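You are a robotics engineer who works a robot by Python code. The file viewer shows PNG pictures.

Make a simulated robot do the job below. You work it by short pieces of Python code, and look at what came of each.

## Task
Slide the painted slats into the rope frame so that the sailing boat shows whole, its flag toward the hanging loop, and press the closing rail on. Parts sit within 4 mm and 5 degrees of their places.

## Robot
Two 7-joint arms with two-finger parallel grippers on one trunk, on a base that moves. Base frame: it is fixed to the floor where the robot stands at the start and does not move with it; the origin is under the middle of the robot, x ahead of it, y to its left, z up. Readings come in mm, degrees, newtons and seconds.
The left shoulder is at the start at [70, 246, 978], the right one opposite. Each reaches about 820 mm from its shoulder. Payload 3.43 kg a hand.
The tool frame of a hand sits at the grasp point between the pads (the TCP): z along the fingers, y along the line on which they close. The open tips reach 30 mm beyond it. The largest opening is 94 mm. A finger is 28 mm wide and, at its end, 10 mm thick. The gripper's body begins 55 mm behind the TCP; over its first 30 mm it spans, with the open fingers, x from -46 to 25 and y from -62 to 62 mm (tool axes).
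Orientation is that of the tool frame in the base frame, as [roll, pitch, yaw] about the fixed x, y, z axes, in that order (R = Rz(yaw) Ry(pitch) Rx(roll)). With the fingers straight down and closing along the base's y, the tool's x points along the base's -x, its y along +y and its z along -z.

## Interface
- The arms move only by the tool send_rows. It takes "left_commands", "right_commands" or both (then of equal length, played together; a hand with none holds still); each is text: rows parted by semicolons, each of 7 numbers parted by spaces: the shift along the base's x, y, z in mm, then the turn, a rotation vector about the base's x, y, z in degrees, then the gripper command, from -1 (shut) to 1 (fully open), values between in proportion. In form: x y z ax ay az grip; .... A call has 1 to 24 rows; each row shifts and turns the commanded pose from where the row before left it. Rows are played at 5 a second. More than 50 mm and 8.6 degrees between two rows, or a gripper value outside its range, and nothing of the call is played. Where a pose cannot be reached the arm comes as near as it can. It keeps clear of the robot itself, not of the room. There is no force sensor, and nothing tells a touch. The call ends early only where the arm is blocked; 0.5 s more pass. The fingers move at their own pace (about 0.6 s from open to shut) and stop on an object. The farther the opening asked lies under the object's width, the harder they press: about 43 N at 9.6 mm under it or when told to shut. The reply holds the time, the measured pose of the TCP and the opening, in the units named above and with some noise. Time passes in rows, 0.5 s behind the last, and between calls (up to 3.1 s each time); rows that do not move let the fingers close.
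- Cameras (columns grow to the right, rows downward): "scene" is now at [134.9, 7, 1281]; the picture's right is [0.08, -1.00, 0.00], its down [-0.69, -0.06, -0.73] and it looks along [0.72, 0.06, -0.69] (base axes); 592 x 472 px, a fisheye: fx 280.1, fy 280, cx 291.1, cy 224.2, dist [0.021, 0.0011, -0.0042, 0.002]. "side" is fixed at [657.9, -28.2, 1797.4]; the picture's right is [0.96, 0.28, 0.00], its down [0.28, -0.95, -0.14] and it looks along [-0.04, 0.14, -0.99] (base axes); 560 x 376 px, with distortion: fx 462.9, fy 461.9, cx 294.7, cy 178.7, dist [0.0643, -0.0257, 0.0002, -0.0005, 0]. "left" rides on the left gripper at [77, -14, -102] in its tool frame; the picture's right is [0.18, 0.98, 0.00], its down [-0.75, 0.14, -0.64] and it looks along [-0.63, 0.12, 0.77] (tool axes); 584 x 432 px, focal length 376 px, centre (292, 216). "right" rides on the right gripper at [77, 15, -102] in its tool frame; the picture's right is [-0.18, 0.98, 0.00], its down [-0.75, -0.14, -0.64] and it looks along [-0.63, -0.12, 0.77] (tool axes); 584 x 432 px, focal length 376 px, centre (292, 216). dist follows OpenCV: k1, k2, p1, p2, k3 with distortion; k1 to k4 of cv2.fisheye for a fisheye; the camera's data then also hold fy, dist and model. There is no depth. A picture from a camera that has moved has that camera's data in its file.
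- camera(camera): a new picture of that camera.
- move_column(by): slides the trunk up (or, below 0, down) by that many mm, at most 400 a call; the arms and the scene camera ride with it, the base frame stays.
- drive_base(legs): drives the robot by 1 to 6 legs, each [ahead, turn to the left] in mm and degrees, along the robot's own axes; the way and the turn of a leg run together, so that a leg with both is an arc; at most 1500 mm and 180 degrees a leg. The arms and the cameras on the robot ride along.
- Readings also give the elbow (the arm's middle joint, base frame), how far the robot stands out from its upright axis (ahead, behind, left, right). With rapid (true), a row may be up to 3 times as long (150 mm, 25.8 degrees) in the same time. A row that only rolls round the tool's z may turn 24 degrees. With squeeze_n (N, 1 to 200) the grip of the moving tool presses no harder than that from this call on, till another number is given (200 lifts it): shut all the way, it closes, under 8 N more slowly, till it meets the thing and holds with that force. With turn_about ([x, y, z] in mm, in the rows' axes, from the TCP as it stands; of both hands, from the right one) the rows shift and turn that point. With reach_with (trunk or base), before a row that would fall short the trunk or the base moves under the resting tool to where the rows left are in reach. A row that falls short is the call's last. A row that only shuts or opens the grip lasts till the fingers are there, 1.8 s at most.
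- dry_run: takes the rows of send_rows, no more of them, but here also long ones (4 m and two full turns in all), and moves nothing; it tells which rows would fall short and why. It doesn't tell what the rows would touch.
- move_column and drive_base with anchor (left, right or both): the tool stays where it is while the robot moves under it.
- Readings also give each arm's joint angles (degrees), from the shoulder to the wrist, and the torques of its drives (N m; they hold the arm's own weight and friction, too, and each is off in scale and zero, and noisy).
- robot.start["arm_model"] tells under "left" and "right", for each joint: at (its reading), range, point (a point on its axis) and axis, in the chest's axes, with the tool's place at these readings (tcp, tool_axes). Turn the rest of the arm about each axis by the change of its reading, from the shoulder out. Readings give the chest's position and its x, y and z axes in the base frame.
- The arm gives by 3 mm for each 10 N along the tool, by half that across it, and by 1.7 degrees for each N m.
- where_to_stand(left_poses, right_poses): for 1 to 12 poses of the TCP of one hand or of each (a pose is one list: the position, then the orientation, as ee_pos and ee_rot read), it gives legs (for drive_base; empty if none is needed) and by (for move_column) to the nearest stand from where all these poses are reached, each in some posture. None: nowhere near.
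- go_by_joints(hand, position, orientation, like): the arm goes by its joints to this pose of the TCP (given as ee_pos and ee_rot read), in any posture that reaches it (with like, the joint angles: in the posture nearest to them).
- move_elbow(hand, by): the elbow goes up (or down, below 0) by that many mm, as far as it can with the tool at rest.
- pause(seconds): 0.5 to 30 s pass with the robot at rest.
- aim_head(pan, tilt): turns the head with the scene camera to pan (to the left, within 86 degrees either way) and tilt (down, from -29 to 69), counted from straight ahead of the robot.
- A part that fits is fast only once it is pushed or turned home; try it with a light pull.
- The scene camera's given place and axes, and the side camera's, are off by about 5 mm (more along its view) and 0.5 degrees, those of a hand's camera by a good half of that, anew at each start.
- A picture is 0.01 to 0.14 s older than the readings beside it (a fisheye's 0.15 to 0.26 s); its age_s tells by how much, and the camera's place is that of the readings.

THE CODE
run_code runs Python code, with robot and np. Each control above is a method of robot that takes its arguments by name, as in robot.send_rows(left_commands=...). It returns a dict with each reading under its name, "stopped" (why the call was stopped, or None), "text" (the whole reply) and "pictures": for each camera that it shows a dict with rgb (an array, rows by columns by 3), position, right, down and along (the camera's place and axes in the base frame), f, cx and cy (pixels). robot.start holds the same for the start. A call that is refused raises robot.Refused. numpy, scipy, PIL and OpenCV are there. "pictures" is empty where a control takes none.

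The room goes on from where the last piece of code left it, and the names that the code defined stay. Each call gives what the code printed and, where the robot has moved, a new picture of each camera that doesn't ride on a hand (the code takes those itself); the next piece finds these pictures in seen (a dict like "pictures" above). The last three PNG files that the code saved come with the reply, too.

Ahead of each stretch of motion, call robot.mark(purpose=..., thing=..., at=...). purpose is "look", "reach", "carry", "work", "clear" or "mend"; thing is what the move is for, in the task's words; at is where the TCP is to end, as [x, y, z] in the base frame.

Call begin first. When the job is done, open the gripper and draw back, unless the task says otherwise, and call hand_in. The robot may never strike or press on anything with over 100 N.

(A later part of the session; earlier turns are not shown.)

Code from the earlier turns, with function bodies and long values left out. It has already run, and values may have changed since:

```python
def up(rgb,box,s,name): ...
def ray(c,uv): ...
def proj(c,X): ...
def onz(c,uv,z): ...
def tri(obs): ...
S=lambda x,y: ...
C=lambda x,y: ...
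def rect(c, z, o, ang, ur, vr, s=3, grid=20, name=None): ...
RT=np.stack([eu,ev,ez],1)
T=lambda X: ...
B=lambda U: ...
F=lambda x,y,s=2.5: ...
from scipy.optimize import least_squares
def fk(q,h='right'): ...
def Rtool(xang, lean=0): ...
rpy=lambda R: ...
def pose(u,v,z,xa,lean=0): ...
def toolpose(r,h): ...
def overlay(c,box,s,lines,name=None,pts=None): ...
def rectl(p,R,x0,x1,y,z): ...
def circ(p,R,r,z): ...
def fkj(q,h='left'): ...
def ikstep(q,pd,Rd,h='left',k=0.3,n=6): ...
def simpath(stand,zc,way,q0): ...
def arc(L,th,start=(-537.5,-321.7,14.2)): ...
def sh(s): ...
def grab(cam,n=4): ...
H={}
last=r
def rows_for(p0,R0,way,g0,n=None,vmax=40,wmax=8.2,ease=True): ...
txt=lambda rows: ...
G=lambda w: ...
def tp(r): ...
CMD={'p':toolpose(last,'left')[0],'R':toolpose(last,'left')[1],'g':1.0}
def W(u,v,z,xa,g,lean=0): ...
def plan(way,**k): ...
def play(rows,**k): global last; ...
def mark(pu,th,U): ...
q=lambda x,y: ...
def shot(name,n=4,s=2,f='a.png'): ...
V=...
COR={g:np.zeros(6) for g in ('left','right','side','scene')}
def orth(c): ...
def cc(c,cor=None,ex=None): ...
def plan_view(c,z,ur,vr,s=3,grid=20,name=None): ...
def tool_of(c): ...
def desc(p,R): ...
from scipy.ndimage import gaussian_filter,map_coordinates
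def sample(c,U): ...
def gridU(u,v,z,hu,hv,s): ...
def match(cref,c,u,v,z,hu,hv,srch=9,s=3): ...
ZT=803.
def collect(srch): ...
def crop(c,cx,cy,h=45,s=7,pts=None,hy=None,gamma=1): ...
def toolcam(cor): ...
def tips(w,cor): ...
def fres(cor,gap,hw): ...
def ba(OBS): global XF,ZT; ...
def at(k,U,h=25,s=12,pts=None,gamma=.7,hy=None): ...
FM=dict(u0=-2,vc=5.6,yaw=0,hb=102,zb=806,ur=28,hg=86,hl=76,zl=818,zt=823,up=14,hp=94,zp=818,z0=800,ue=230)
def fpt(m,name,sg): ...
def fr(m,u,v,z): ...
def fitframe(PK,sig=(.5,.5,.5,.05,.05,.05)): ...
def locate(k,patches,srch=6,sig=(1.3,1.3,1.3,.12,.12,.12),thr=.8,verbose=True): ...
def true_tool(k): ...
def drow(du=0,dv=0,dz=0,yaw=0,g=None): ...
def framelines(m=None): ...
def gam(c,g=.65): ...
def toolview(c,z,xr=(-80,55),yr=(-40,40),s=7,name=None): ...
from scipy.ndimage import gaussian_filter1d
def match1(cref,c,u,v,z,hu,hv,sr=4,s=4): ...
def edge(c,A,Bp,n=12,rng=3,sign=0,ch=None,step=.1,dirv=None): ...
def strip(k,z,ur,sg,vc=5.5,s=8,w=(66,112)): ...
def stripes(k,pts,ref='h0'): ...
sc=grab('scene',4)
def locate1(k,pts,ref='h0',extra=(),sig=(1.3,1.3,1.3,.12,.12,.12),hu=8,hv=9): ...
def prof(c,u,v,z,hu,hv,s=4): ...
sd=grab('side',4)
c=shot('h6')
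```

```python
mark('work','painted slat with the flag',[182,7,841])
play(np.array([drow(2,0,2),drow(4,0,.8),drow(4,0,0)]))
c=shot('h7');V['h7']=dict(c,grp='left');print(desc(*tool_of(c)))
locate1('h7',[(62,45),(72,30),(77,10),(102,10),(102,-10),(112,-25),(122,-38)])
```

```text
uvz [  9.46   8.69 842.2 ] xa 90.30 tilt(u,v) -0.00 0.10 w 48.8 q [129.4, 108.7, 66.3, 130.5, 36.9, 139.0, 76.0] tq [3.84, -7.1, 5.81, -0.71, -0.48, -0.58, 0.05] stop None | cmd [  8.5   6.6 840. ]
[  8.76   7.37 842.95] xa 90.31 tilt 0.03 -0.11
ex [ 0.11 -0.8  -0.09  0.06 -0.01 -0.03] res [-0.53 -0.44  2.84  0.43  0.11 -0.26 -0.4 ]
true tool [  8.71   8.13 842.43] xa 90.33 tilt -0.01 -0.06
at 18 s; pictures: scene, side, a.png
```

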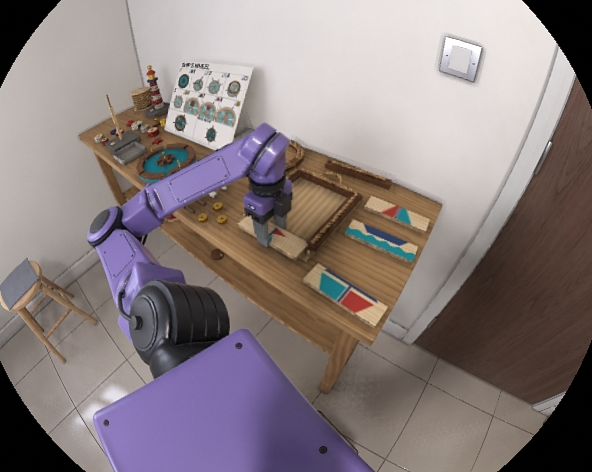

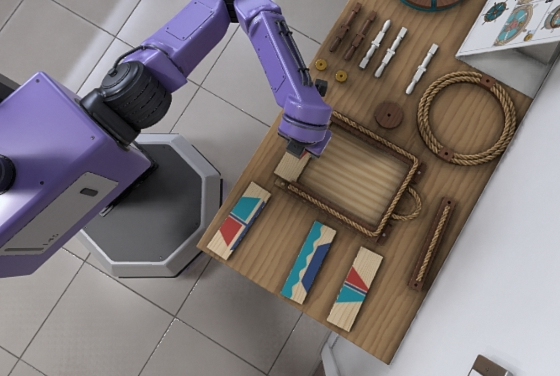

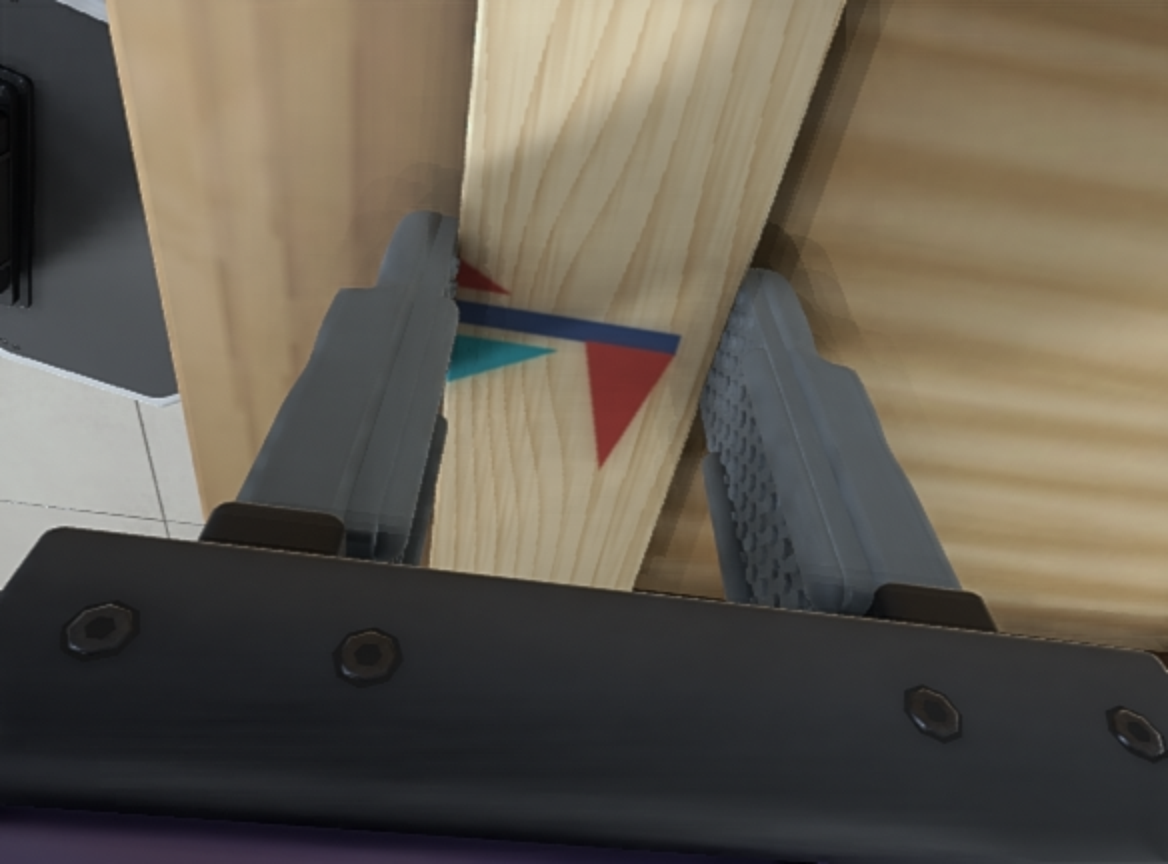

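```python
play(plan([W(182,6.6,841.2,90.3,-1)],vmax=18))
c=shot('h8');V['h8']=dict(c,grp='left');print(desc(*tool_of(c)))
overlay(gam(cc(V['h8'])),(0,0,584,432),2,framelines(),'a.png');
```

```text
uvz [183.53   7.24 841.4 ] xa 90.20 tilt(u,v) -0.00 0.10 w 48.8 q [127.3, 73.8, 53.8, 90.6, 64.6, 109.4, 83.1] tq [9.72, -7.83, 8.05, -1.91, 0.12, -0.36, -0.01] stop None | cmd [182.    6.6 841.2]
[182.07   6.06 842.37] xa 90.21 tilt 0.03 -0.04
at 21 s; pictures: scene, side, a.png
```

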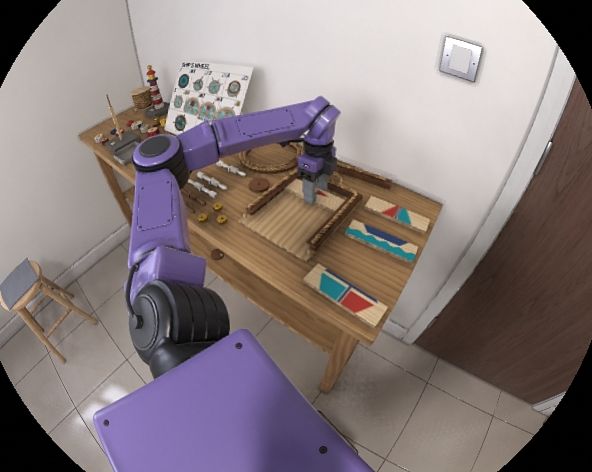

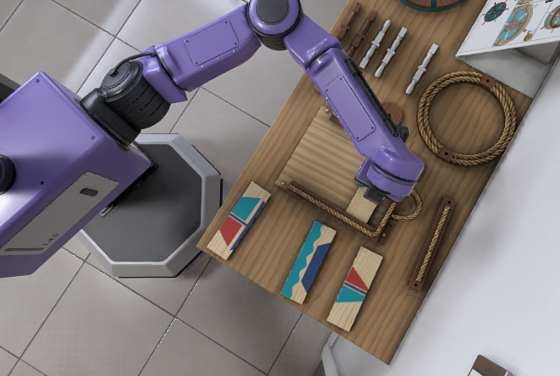

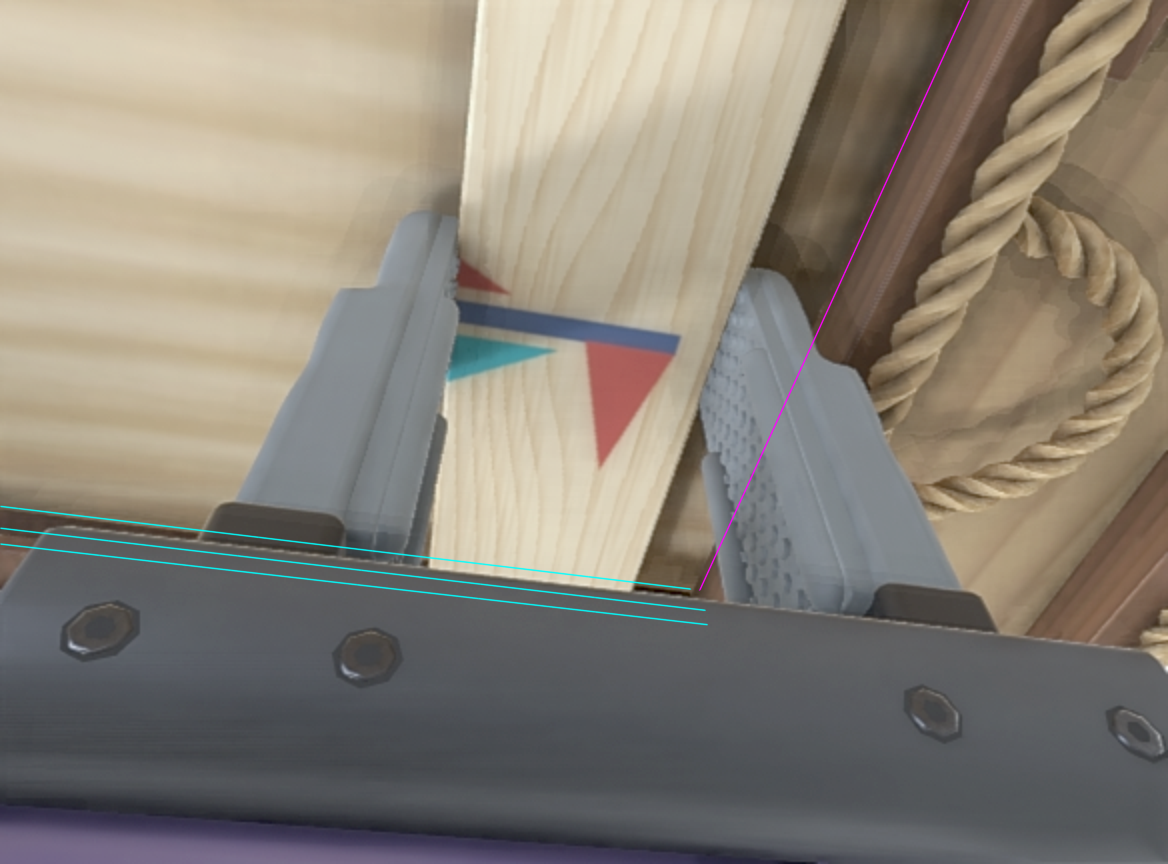

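```python
mark('clear','painted slat with the flag',[182,6,880])
play(np.array([drow(g=G(56))]))
mark('reach','painted slat with the upper sails',[255,-199,833])
a=np.array([drow(0,0,10),drow(0,0,22)])
p1=CMD['p']+[0,0,32]
b=rows_for(p1,CMD['R'],[W(195,-30,897,91,G(62)),W(245,-175,899,94,G(68)),W(254,-199,885,94.4,G(68))],G(56),vmax=34)
play(np.vstack([a,b]))
c=shot('h9');V['h9']=dict(c,grp='left');print(desc(*tool_of(c)))
plan_view(cc(V['h9']),ZT,(190,330),(-300,-120),5,name='b.png');
```

```text
uvz [183.89   7.44 840.1 ] xa 90.20 tilt(u,v) -0.10 0.10 w 55.9 q [127.2, 73.8, 53.8, 90.6, 64.6, 109.3, 83.2] tq [10.44, -7.74, 8.64, -2.03, 0.06, -0.12, 0.02] stop None | cmd [182.    6.6 841.2]
uvz [ 255.3  -198.13  885.2 ] xa 94.30 tilt(u,v) 0.09 0.11 w 67.8 q [113.7, 37.5, 66.3, 66.1, 75.2, 109.3, 98.4] tq [17.19, -1.86, 7.15, -2.81, 0.0, -0.06, 0.04] stop None | cmd [ 254. -199.  885.]
[ 254.83 -198.68  885.8 ] xa 94.45 tilt 0.08 0.03
at 24 s; pictures: scene, side, a.png, b.png
```

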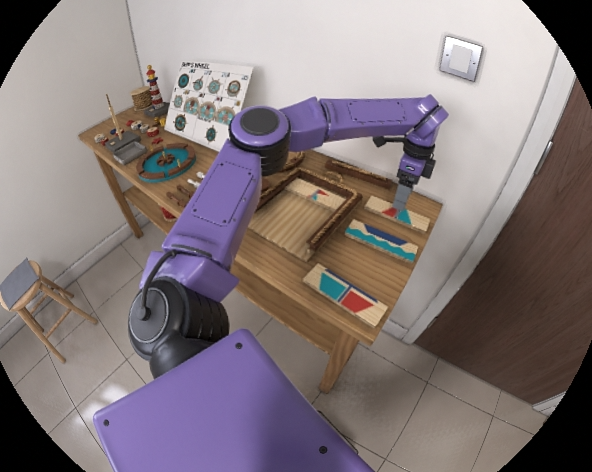

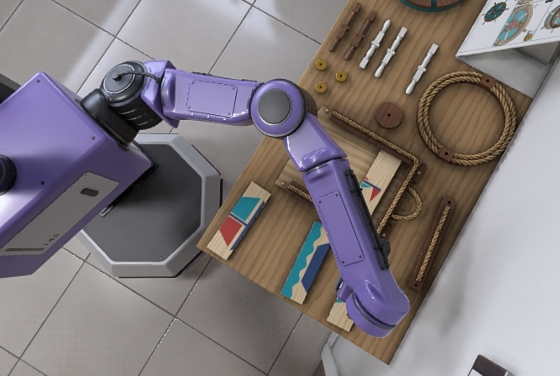

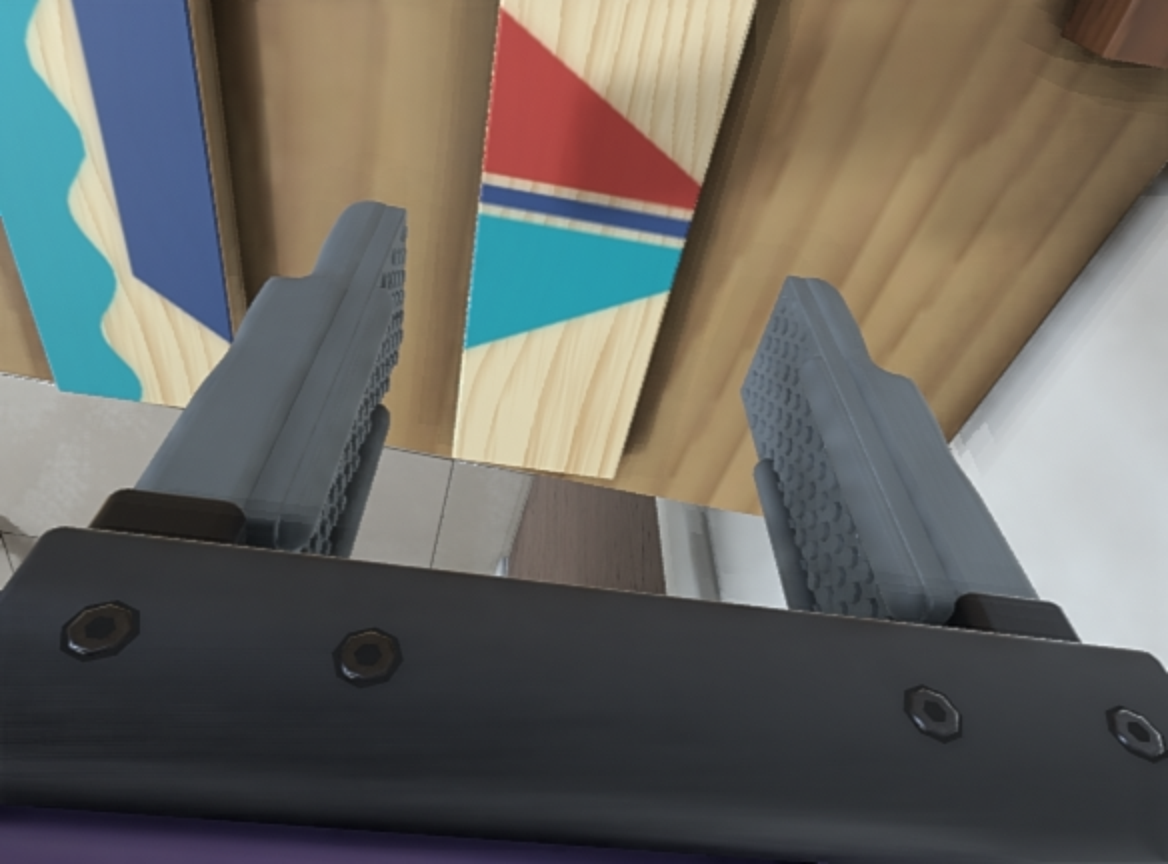

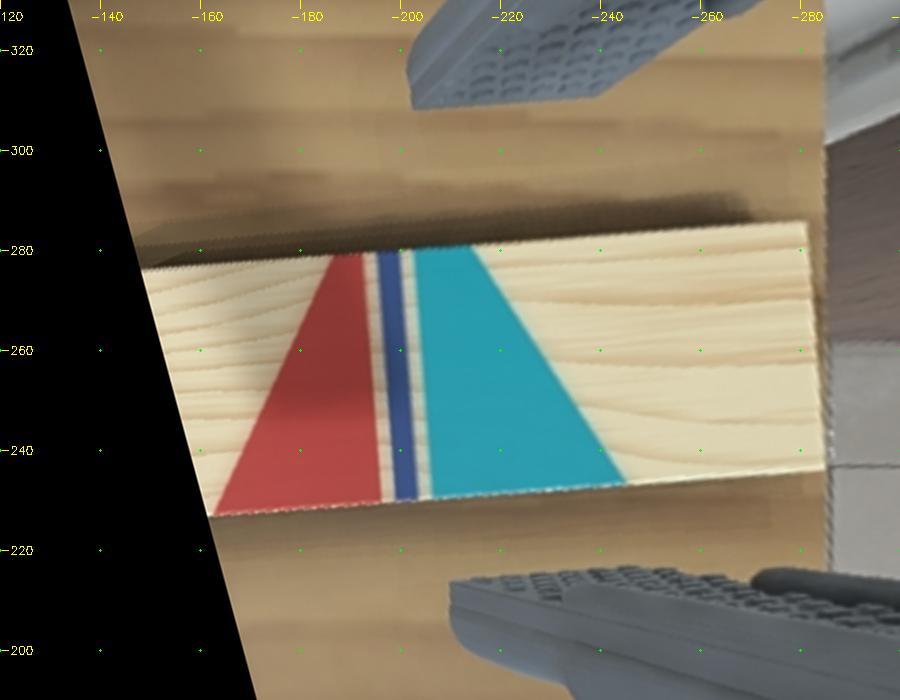

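```python
a=plan([W(254.2,-199.8,833,94.2,G(64))],vmax=18)
play(np.vstack([a,[drow(g=-1)]]))
c=shot('h10');V['h10']=dict(c,grp='left');print(desc(*tool_of(c)))
toolview(c,23.35,name='b.png')
def inhand(c,z=23.35):
    """edges of the held slat in the tool frame"""
    t=dict(toolcam(COR['left']),rgb=c['rgb']);out={}
    img=c['rgb'].astype(float).mean(2)
    for nm,y0 in(('lo',-24.8),('hi',24.8)):
        r_=[]
        for x in(-65,-55,-45,25,35,43):
            ys=np.arange(y0-3,y0+3,.05);X=np.array([[x+d,y,z] for y in ys for d in(-3,-1.5,0,1.5,3)]);uv=proj(t,X)
            f=map_coordinates(img,[uv[:,1],uv[:,0]],order=1).reshape(-1,5).mean(1);g=np.abs(gaussian_filter1d(f,5,order=1));r_.append(ys[15+g[15:-15].argmax()])
        out[nm]=np.array(r_)
    print(out,'width',out['hi']-out['lo']);return out
inhand(H['h4']);inhand(c);
```

```text
uvz [ 255.3  -197.71  831.8 ] xa 94.00 tilt(u,v) -0.01 0.10 w 49.0 q [108.3, 39.0, 67.0, 68.6, 75.3, 102.6, 102.5] tq [16.91, -2.46, 7.65, -2.86, 0.02, -0.01, 0.04] stop None | cmd [ 254.2 -199.8  833. ]
[ 254.63 -198.6   834.13] xa 94.02 tilt 0.12 -0.07
{'lo': array([-24.95, -24.95, -24.9 , -24.85, -24.85, -24.85]), 'hi': array([24.85, 24.8 , 24.8 , 24.85, 24.9 , 24.75])} width [49.8  49.75 49.7  49.7  49.75 49.6 ]
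{'lo': array([-24.85, -24.9 , -25.  , -25.25, -25.25, -25.2 ]), 'hi': array([25.8 , 25.7 , 25.65, 25.6 , 25.55, 25.5 ])} width [50.65 50.6  50.65 50.85 50.8  50.7 ]
at 27 s; pictures: scene, side, a.png, b.png
```

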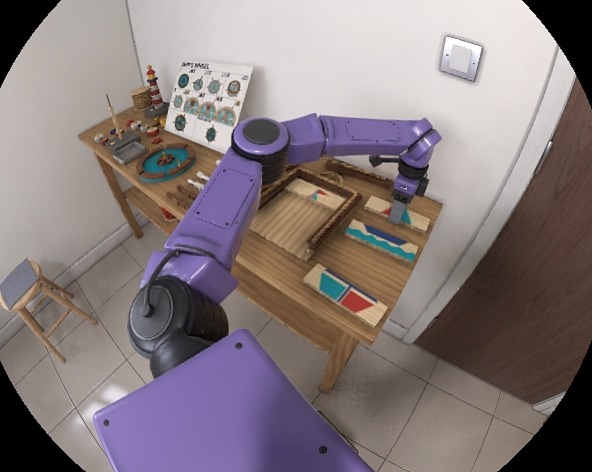

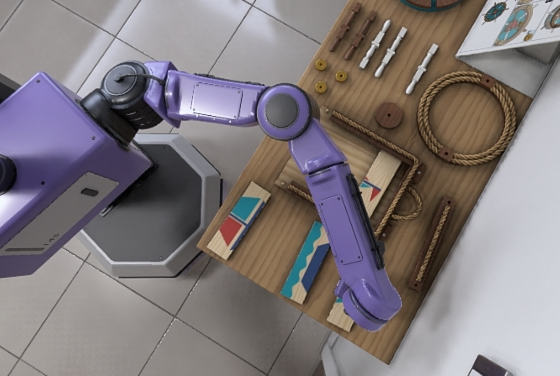

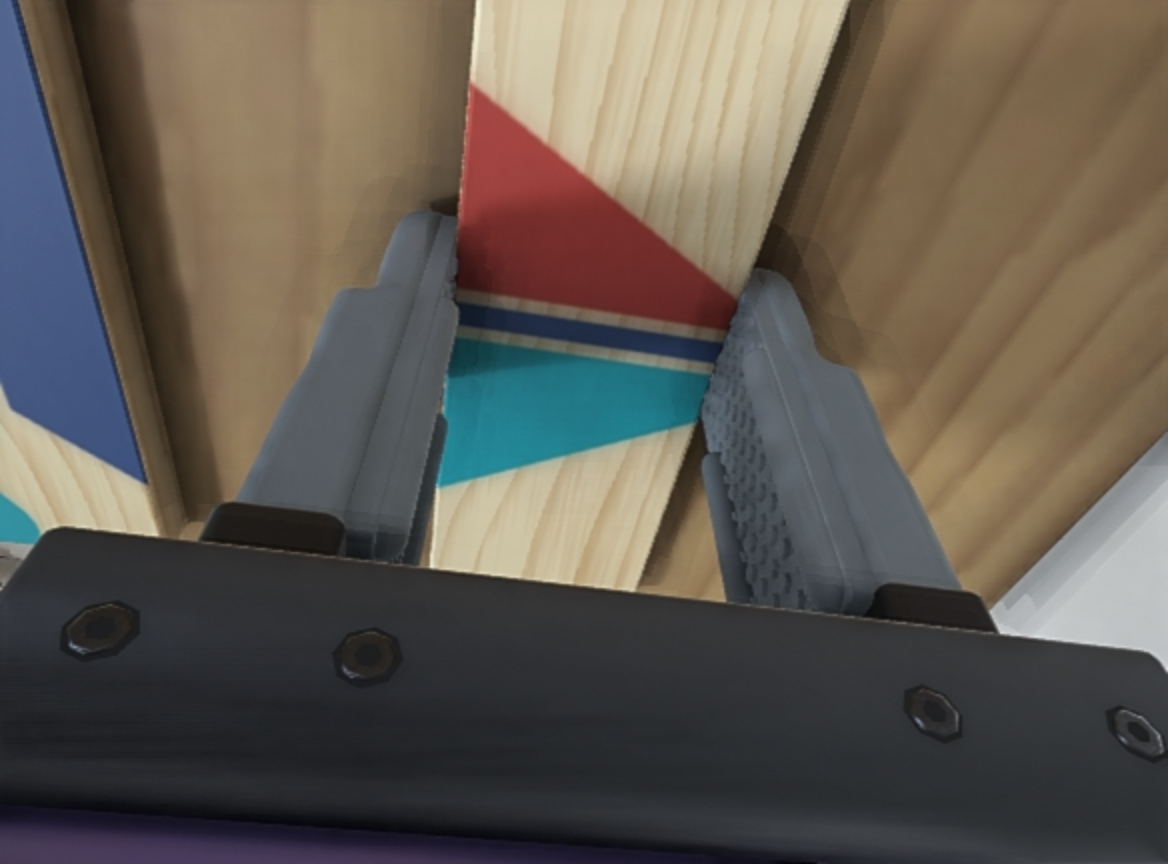

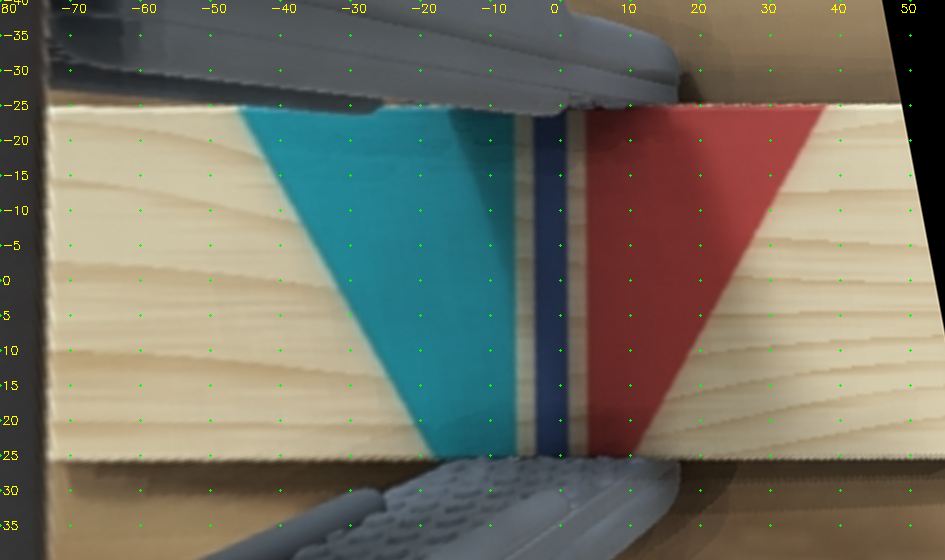

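```python
mark('carry','painted slat with the upper sails',[-6,6,839])
a=np.array([drow(0,0,8),drow(-1,0,20)])
p1=CMD['p']+a[:,:3].sum(0)
b=rows_for(p1,CMD['R'],[W(225,-178,886,93.5,-1),W(30,-14,888,90.6,-1),W(-10,5.3,872,90.1,-1)],-1,vmax=34,ease=False)
d=rows_for(B([-10,5.3,872]),Rtool(90.1),[W(-9,5.3,839.2,90.1,-1)],-1,vmax=13,ease=False)
rows=np.vstack([a,b,d]);print(T(CMD['p']+np.cumsum(rows[:,:3],0)).T)
play(rows)
c=shot('h11');V['h11']=dict(c,grp='left');print(desc(*tool_of(c)))
locate1('h11',[(45,45),(55,30),(60,10),(85,10),(85,-10),(95,-25),(105,-38)]);inhand(c);
```

```text
[[ 254.2   253.2   233.15  211.57  189.04  165.8   141.95  117.59   92.84   67.8    42.58   16.96  -10.     -9.67   -9.33   -9.  ]
 [-199.8  -199.8  -184.42 -166.96 -147.24 -125.98 -103.91  -81.75  -60.23  -40.07  -21.99   -6.86    5.3     5.3     5.3     5.3 ]
 [ 841.    861.    882.74  886.36  886.86  887.25  887.54  887.75  887.88  887.96  888.    885.21  872.    861.07  850.13  839.2 ]]
uvz [ -7.29   4.76 840.2 ] xa 90.20 tilt(u,v) 0.00 -0.10 w 49.0 q [133.4, 112.3, 64.4, 134.1, 31.7, 145.3, 72.1] tq [3.14, -8.47, 6.66, 0.1, 0.04, -0.04, 0.05] stop None | cmd [ -9.    5.3 839.2]
[ -7.67   4.74 841.35] xa 90.26 tilt -0.01 -0.19
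ex [ 0.   -0.66  0.77  0.03 -0.02  0.01] res [ 0.1  -0.51 -0.21  1.2   0.02  0.21 -0.48]
true tool [ -7.71   4.8  840.29] xa 90.25 tilt -0.03 -0.16
{'lo': array([-24.95, -25.  , -25.  , -25.25, -25.25, -25.1 ]), 'hi': array([25.6 , 25.6 , 25.55, 25.65, 25.65, 25.65])} width [50.55 50.6  50.55 50.9  50.9  50.75]
at 30 s; pictures: scene, side, a.png
```

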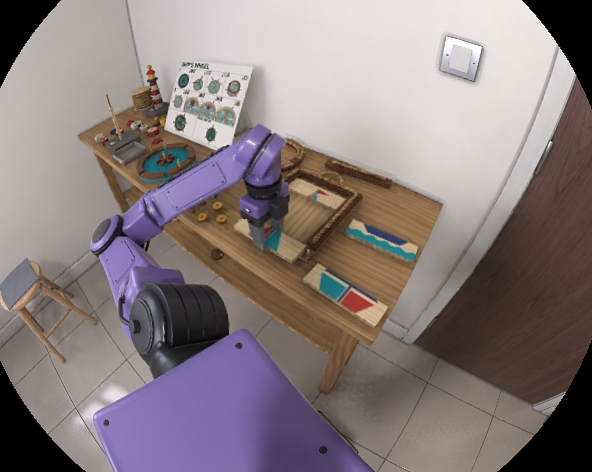

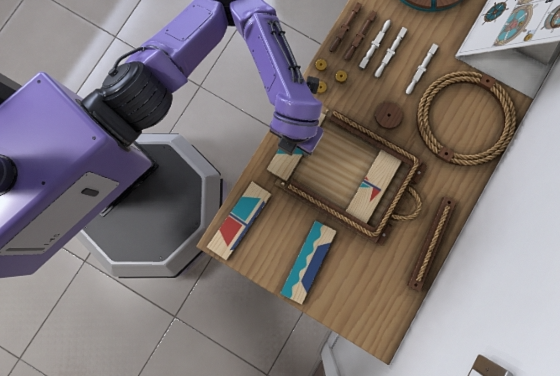

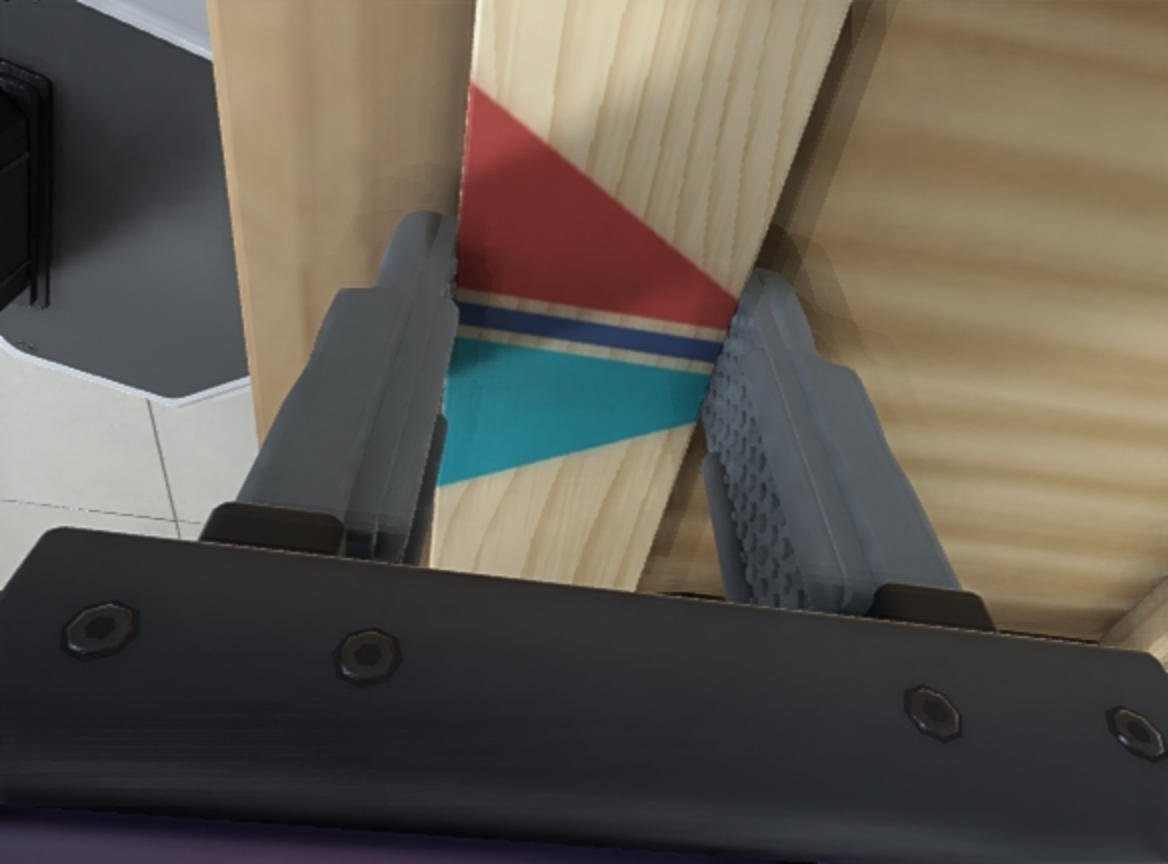

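```python
mark('work','painted slat with the upper sails',[140,6,839])
play(np.array([drow(4,.7,-.2),drow(5,.3,0),drow(4,0,0),drow(4,0,0)]))
p,R=toolpose(last,'left');lag=T(CMD['p'])[0]-T(p)[0];print('lag',lag)
c=shot('h12');V['h12']=dict(c,grp='left');print(desc(*tool_of(c)))
locate1('h12',[(62,45),(72,30),(77,10),(102,10),(102,-10),(112,-25),(122,-38)])
if lag<1.0 and abs(np.degrees(np.arctan2((RT.T@R[:,0])[1],(RT.T@R[:,0])[0]))-90.2)<.6:
    play(np.vstack([plan([W(118,6.2,839.2,90.15,-1)],vmax=18,ease=False),[drow(10),drow(7),drow(4.5)]]))
    c=shot('h13');V['h13']=dict(c,grp='left');print(desc(*tool_of(c)))
```

```text
uvz [  8.64   7.03 839.6 ] xa 90.20 tilt(u,v) -0.10 -0.10 w 49.0 q [135.2, 109.7, 61.7, 130.8, 33.0, 143.0, 73.1] tq [4.46, -8.04, 6.34, -0.03, -0.04, -0.29, 0.02] stop None | cmd [  8.    6.3 839. ]
lag -0.6384533203106724
[  6.75   5.91 841.07] xa 90.15 tilt -0.11 -0.22
ex [ 0.14 -1.06 -0.16  0.06 -0.   -0.04] res [-0.61 -0.14  2.07  0.11  0.11 -0.12 -0.43]
true tool [  6.69   6.93 840.44] xa 90.18 tilt -0.15 -0.17
uvz [141.23   6.86 839.6 ] xa 90.20 tilt(u,v) 0.00 -0.20 w 49.0 q [139.1, 81.6, 45.4, 101.5, 59.9, 113.5, 84.9] tq [8.05, -9.88, 7.8, -1.63, -0.05, -0.33, 0.0] stop None | cmd [139.5   6.2 839.2]
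[139.56   5.48 840.93] xa 90.24 tilt -0.03 -0.25
at 34 s; pictures: scene, side, a.png
```

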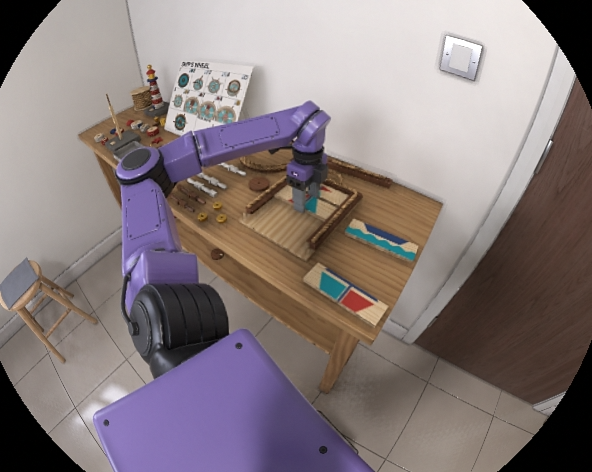

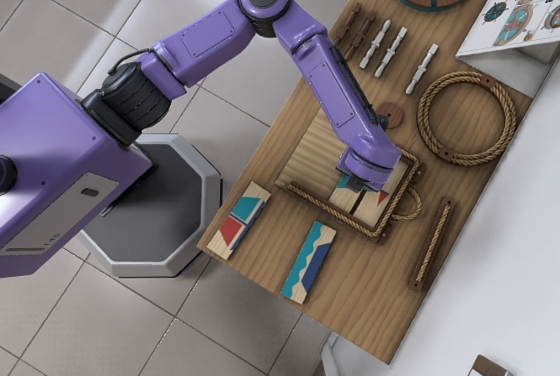

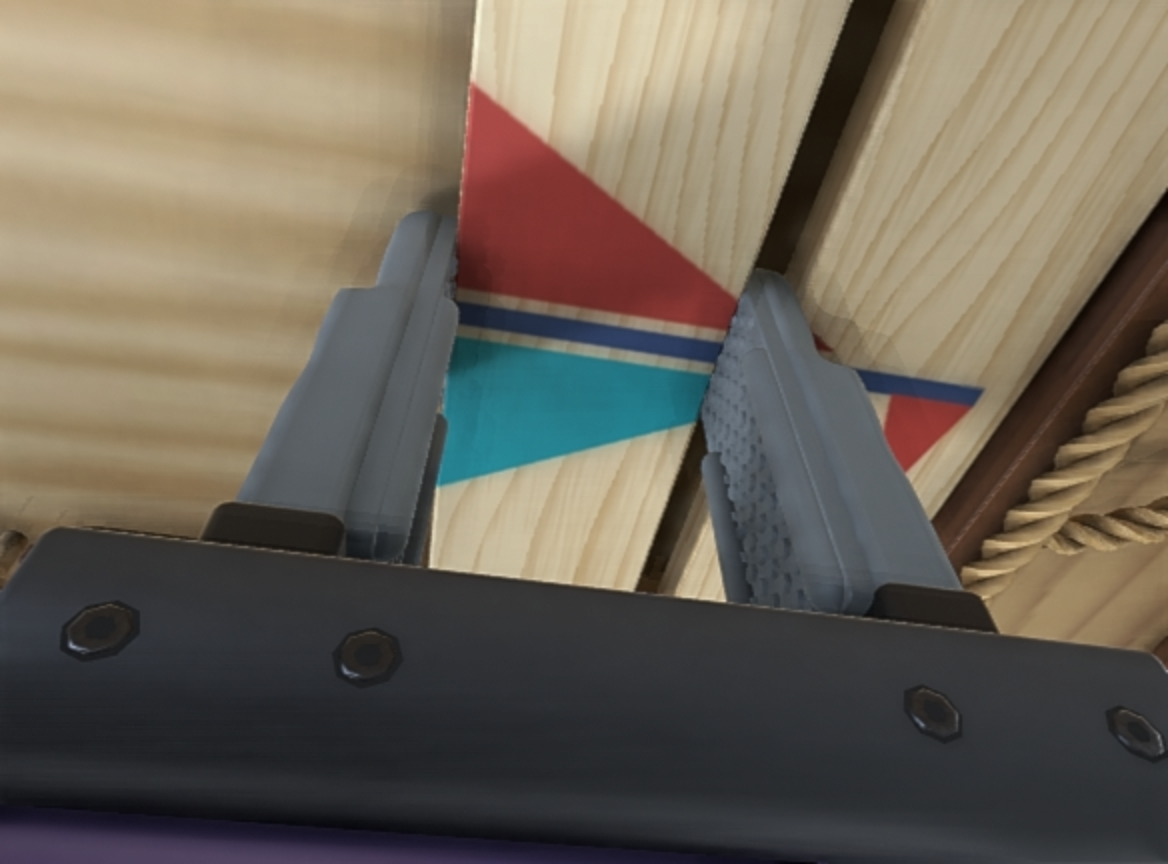

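```python
mark('clear','painted slat with the upper sails',[140,6,875])
play(np.array([drow(g=G(55.5))]))
mark('reach','painted slat with the lower sails',[-26,-202,833])
a=np.array([drow(0,0,10),drow(-1,0,22)])
p1=CMD['p']+a[:,:3].sum(0)
b=rows_for(p1,CMD['R'],[W(115,-25,892,90,G(62)),W(-12,-182,895,87.6,G(66)),W(-26,-202,880,87.3,G(66))],G(55.5),vmax=34)
rows=np.vstack([a,b]);d=robot.dry_run(left_commands=txt(np.vstack([rows,[drow(0,0,-48)]])))['text'];print(d)
if 'every row' in d:
    play(rows)
    c=shot('h14');V['h14']=dict(c,grp='left');print(desc(*tool_of(c)))
    plan_view(cc(V['h14']),ZT,(-80,40),(-300,-120),5,name='b.png');
```

```text
uvz [141.48   6.71 837.8 ] xa 90.30 tilt(u,v) -0.10 -0.20 w 55.1 q [139.0, 81.6, 45.5, 101.6, 59.9, 113.5, 85.0] tq [9.72, -9.79, 8.5, -1.31, -0.25, -0.55, 0.02] stop None | cmd [139.5   6.2 839.2]
every row is in reach
uvz [ -25.52 -200.38  879.1 ] xa 87.20 tilt(u,v) 0.30 -0.01 w 65.4 q [137.7, 66.8, 60.5, 136.0, 78.6, 107.2, 131.6] tq [7.82, -4.85, 6.77, -3.74, 0.11, -0.1, 0.04] stop None | cmd [ -26. -202.  880.]
[ -24.86 -203.06  879.95] xa 87.24 tilt 0.22 -0.01
at 37 s; pictures: scene, side, a.png, b.png
```

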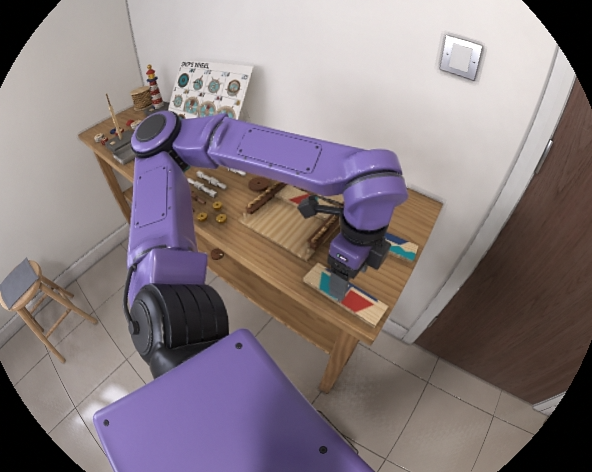

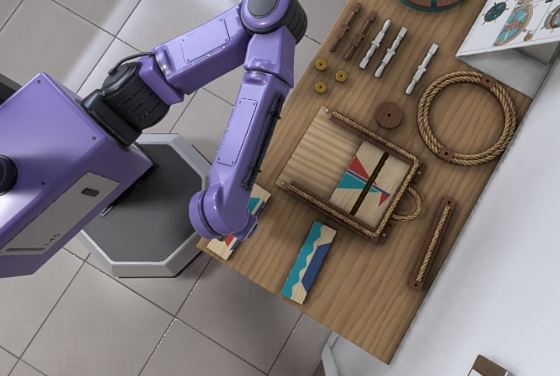

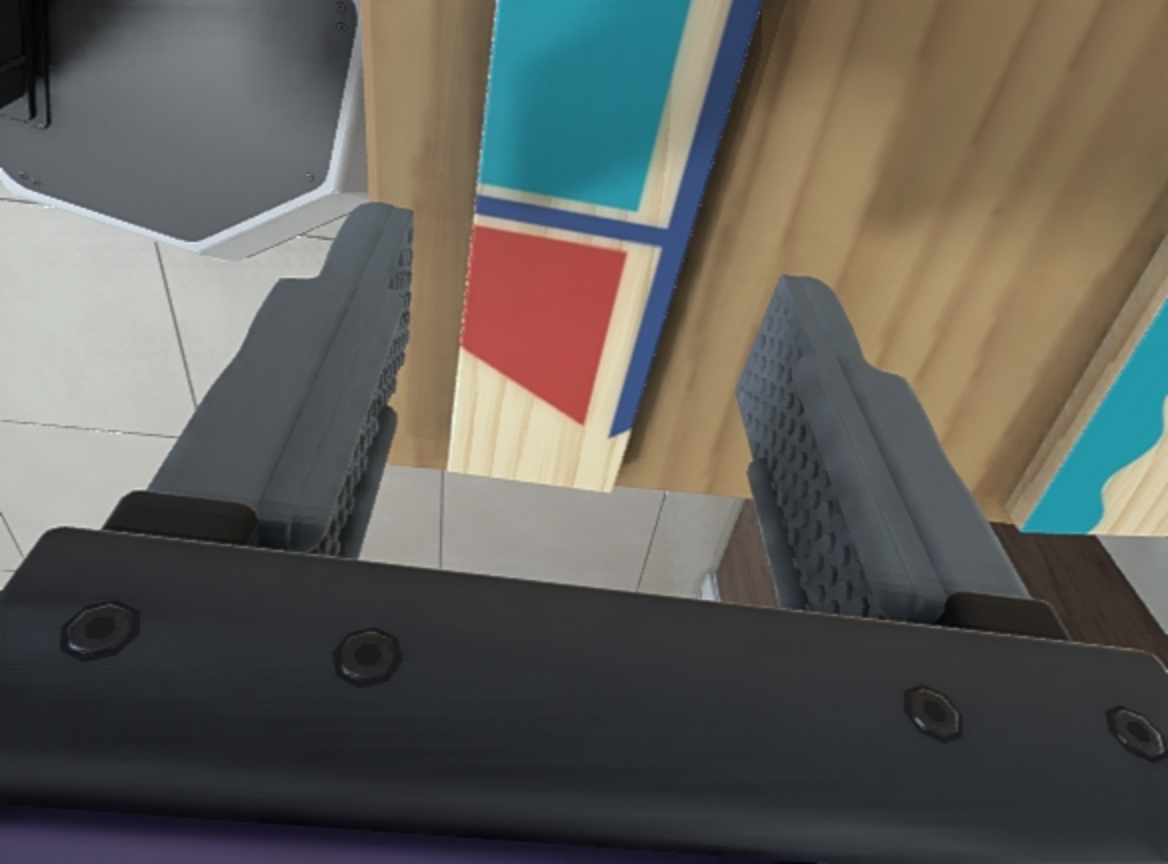

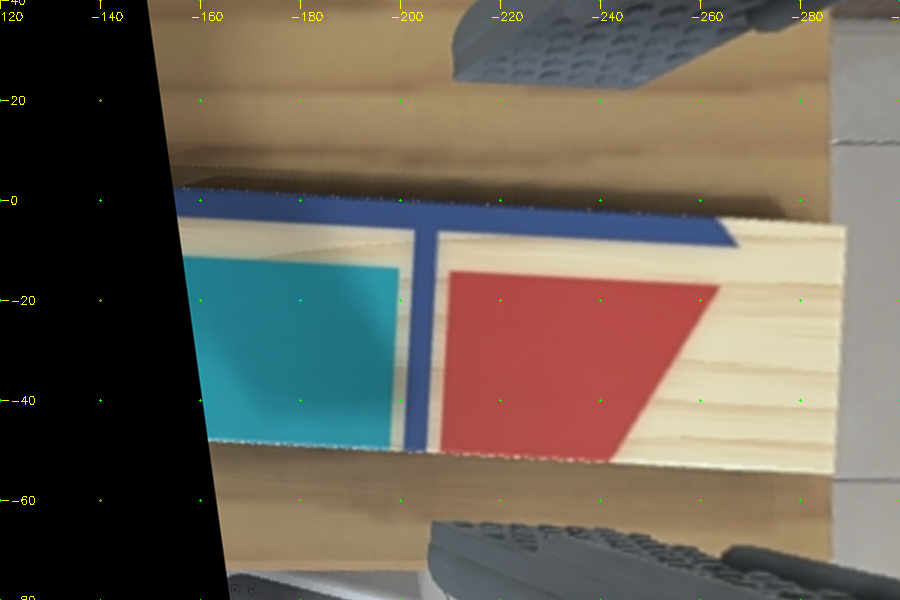

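```python
a=plan([W(-26,-203,833.3,87.05,G(62))],vmax=18)
play(np.vstack([a,[drow(g=-1)]]))
c=shot('h15');V['h15']=dict(c,grp='left');print(desc(*tool_of(c)))
o=inhand(c)
def ztop(o): return -95+118.35*49.72/np.mean(o['hi']-o['lo'])
print(toolcam(COR['left'])['position'],'ztop',ztop(o))
def mastx(c,z,ys=(-15,-8,0)):
    t=toolcam(COR['left']);img=c['rgb'].astype(float)[...,0];r_=[]
    for y in ys:
        xs=np.arange(-8,8,.05);uv=proj(t,np.array([[x,y+d,z] for x in xs for d in(-2,-1,0,1,2)]))
        f=map_coordinates(img,[uv[:,1],uv[:,0]],order=1).reshape(-1,5).mean(1);g=gaussian_filter1d(f,5,order=1)
        k=int(4.6/.05);sc=g[k:]-g[:-k];i=sc.argmax();i1=i-12+g[max(i-12,0):i+12].argmin();i2=i+k-12+g[i+k-12:i+k+12].argmax();r_.append((xs[i1]+xs[i2])/2)
    return np.array(r_)
print('mast',mastx(c,ztop(o)),'B',mastx(H['h4'],23.35),'D',mastx(H['h11'],21.05))
toolview(c,ztop(o),name='b.png');
```

```text
uvz [ -24.23 -203.05  833.1 ] xa 86.70 tilt(u,v) 0.00 -0.00 w 48.7 q [132.2, 67.0, 57.0, 138.0, 74.3, 100.1, 135.8] tq [8.12, -4.47, 6.47, -2.51, -0.06, 0.0, 0.02] stop None | cmd [ -26.  -203.   833.3]
[ -24.62 -203.4   834.4 ] xa 86.68 tilt 0.14 -0.13
{'lo': array([-25.2 , -25.25, -25.  , -25.  , -24.95, -24.9 ]), 'hi': array([24.9 , 24.9 , 24.5 , 25.55, 25.65, 25.65])} width [50.1  50.15 49.5  50.55 50.6  50.55]
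[ 71.89 -14.73 -94.3 ] ztop 22.121154420301835
mast [1.12 1.1  1.12] B [-1.   -1.   -0.93] D [0.12 0.15 0.17]
at 39 s; pictures: scene, side, a.png, b.png
```

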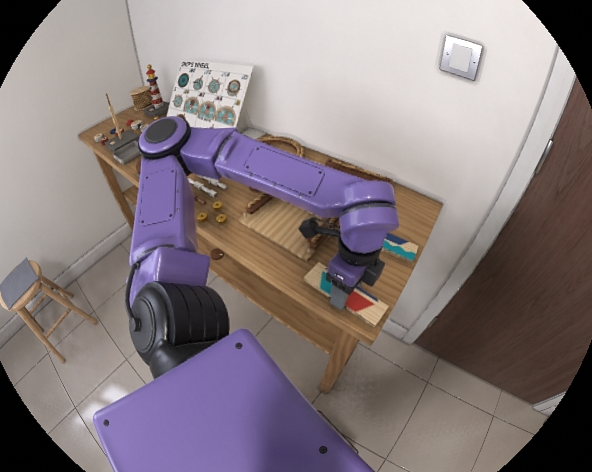

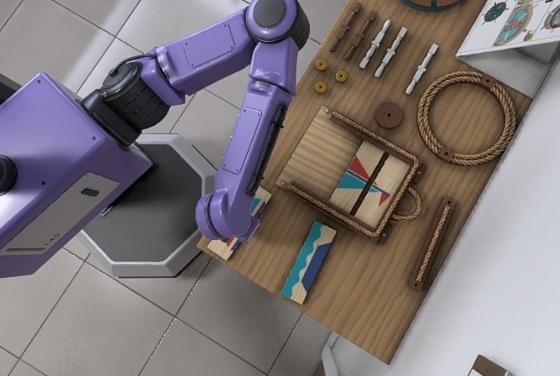

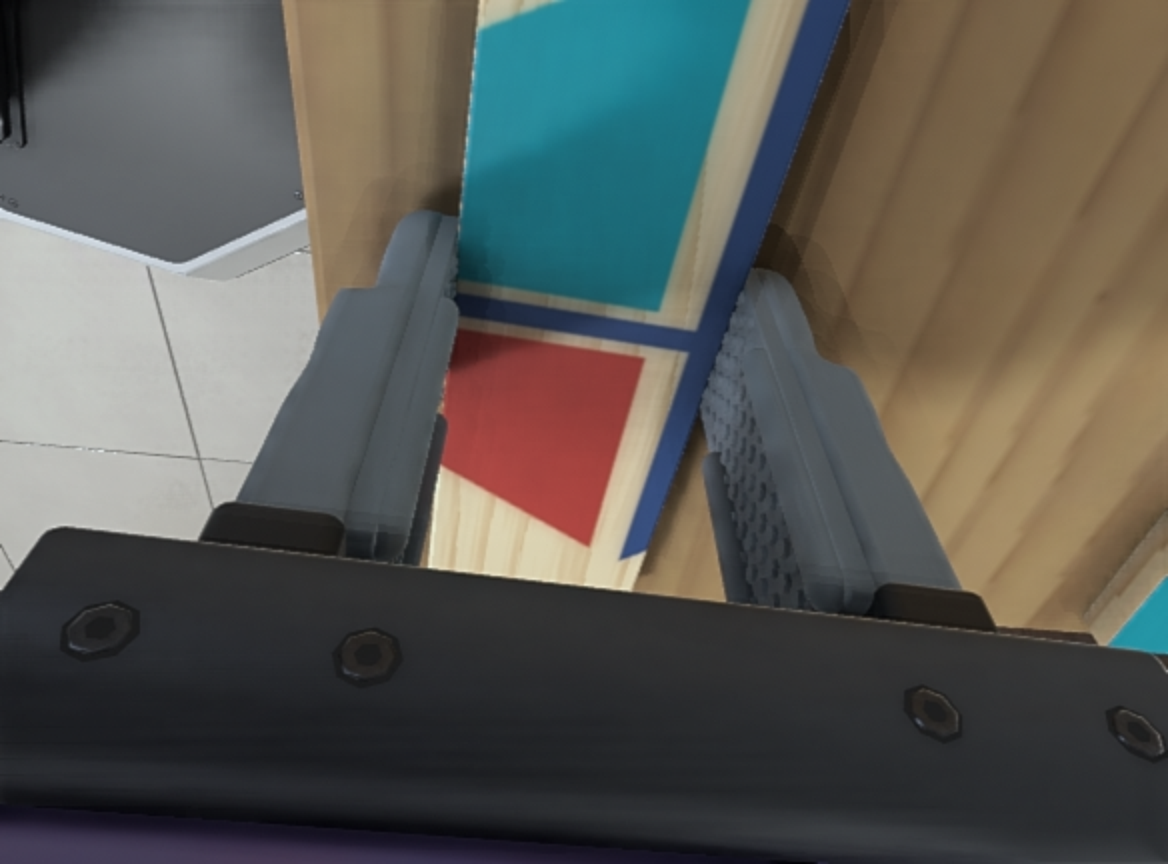

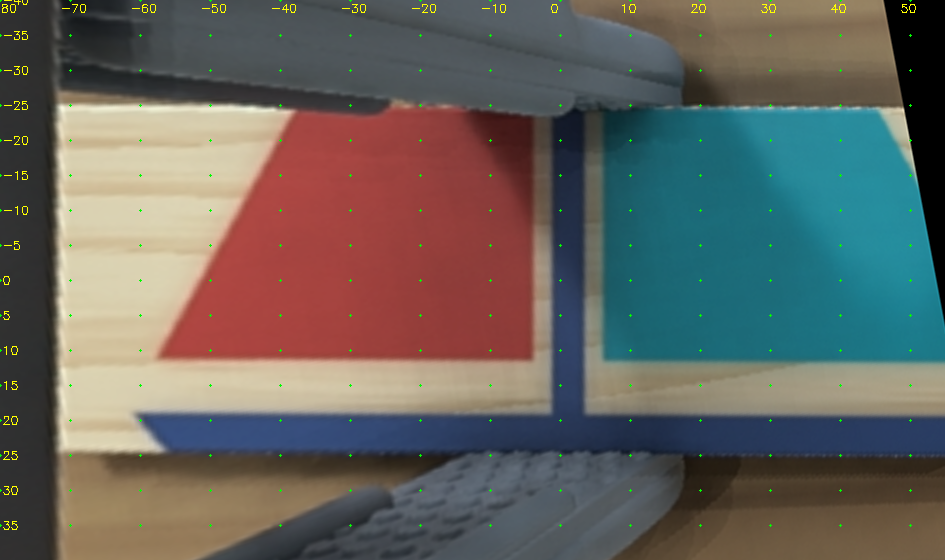

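```python
mark('carry','painted slat with the lower sails',[-8,7,841])
a=np.array([drow(0,0,10),drow(0,1,20)]);p1=CMD['p']+a[:,:3].sum(0)
b=rows_for(p1,CMD['R'],[W(-20,-182,888,420,-1),W(-10,-55,890,320,-1),W(-11,7.3,874,270.4,-1)],-1,n=22,vmax=40,wmax=8.2,ease=False)
d=rows_for(B([-11,7.3,874]),Rtool(270.4),[W(-9.5,7.3,840.2,270.4,-1)],-1,vmax=13,ease=False)
rows=np.vstack([a,b]);print(np.abs(rows[:,5]).max(),rows[:,5].sum())
dr=robot.dry_run(left_commands=txt(rows))['text'];print(dr)
if 'every row' in dr:
    play(rows)
    c=shot('h16',f='b.png');V['h16']=dict(c,grp='left');print(desc(*tool_of(c)))
    p,R=toolpose(last,'left')
    if np.linalg.norm(p-CMD['p'])<3:
        play(d)
        c=shot('h17');V['h17']=dict(c,grp='left');print(desc(*tool_of(c)))
        locate1('h17',[(45,-35),(50,-20),(60,-5),(70,10),(75,25),(85,40),(90,55)]);inhand(c)
```

```text
8.029545454545493 -176.64999999999992
every row is in reach
uvz [ -9.83   9.48 873.4 ] xa 270.40 tilt(u,v) 0.20 -0.20 w 48.7 q [128.0, 110.2, 73.9, 133.2, 34.4, 148.1, -109.5] tq [3.42, -7.9, 7.08, -0.47, -0.05, 0.03, -0.02] stop None | cmd [-11.    7.3 874. ]
[-10.11   9.37 874.47] xa 270.38 tilt 0.10 0.00
uvz [ -9.55   7.59 841.6 ] xa 270.50 tilt(u,v) 0.30 -0.10 w 48.7 q [128.9, 112.9, 67.3, 134.6, 34.3, 141.2, -105.4] tq [2.66, -7.15, 5.7, 0.29, 0.13, 0.15, 0.12] stop None | cmd [ -9.5   7.3 840.2]
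[ -8.42   7.84 842.36] xa 270.53 tilt 0.29 0.10
miss 45 -35
ex [ 0.05 -2.16  1.53  0.04  0.01  0.03] res [ 0.09 -0.21 -0.86  1.14  0.08 -0.05]
true tool [ -8.35   7.11 839.75] xa 270.51 tilt 0.27 0.06
{'lo': array([-25.15, -25.05, -24.9 , -24.95, -24.95, -24.85]), 'hi': array([25.15, 24.4 , 24.7 , 24.9 , 25.  , 25.  ])} width [50.3  49.45 49.6  49.85 49.95 49.85]
at 46 s; pictures: scene, side, b.png, a.png
```

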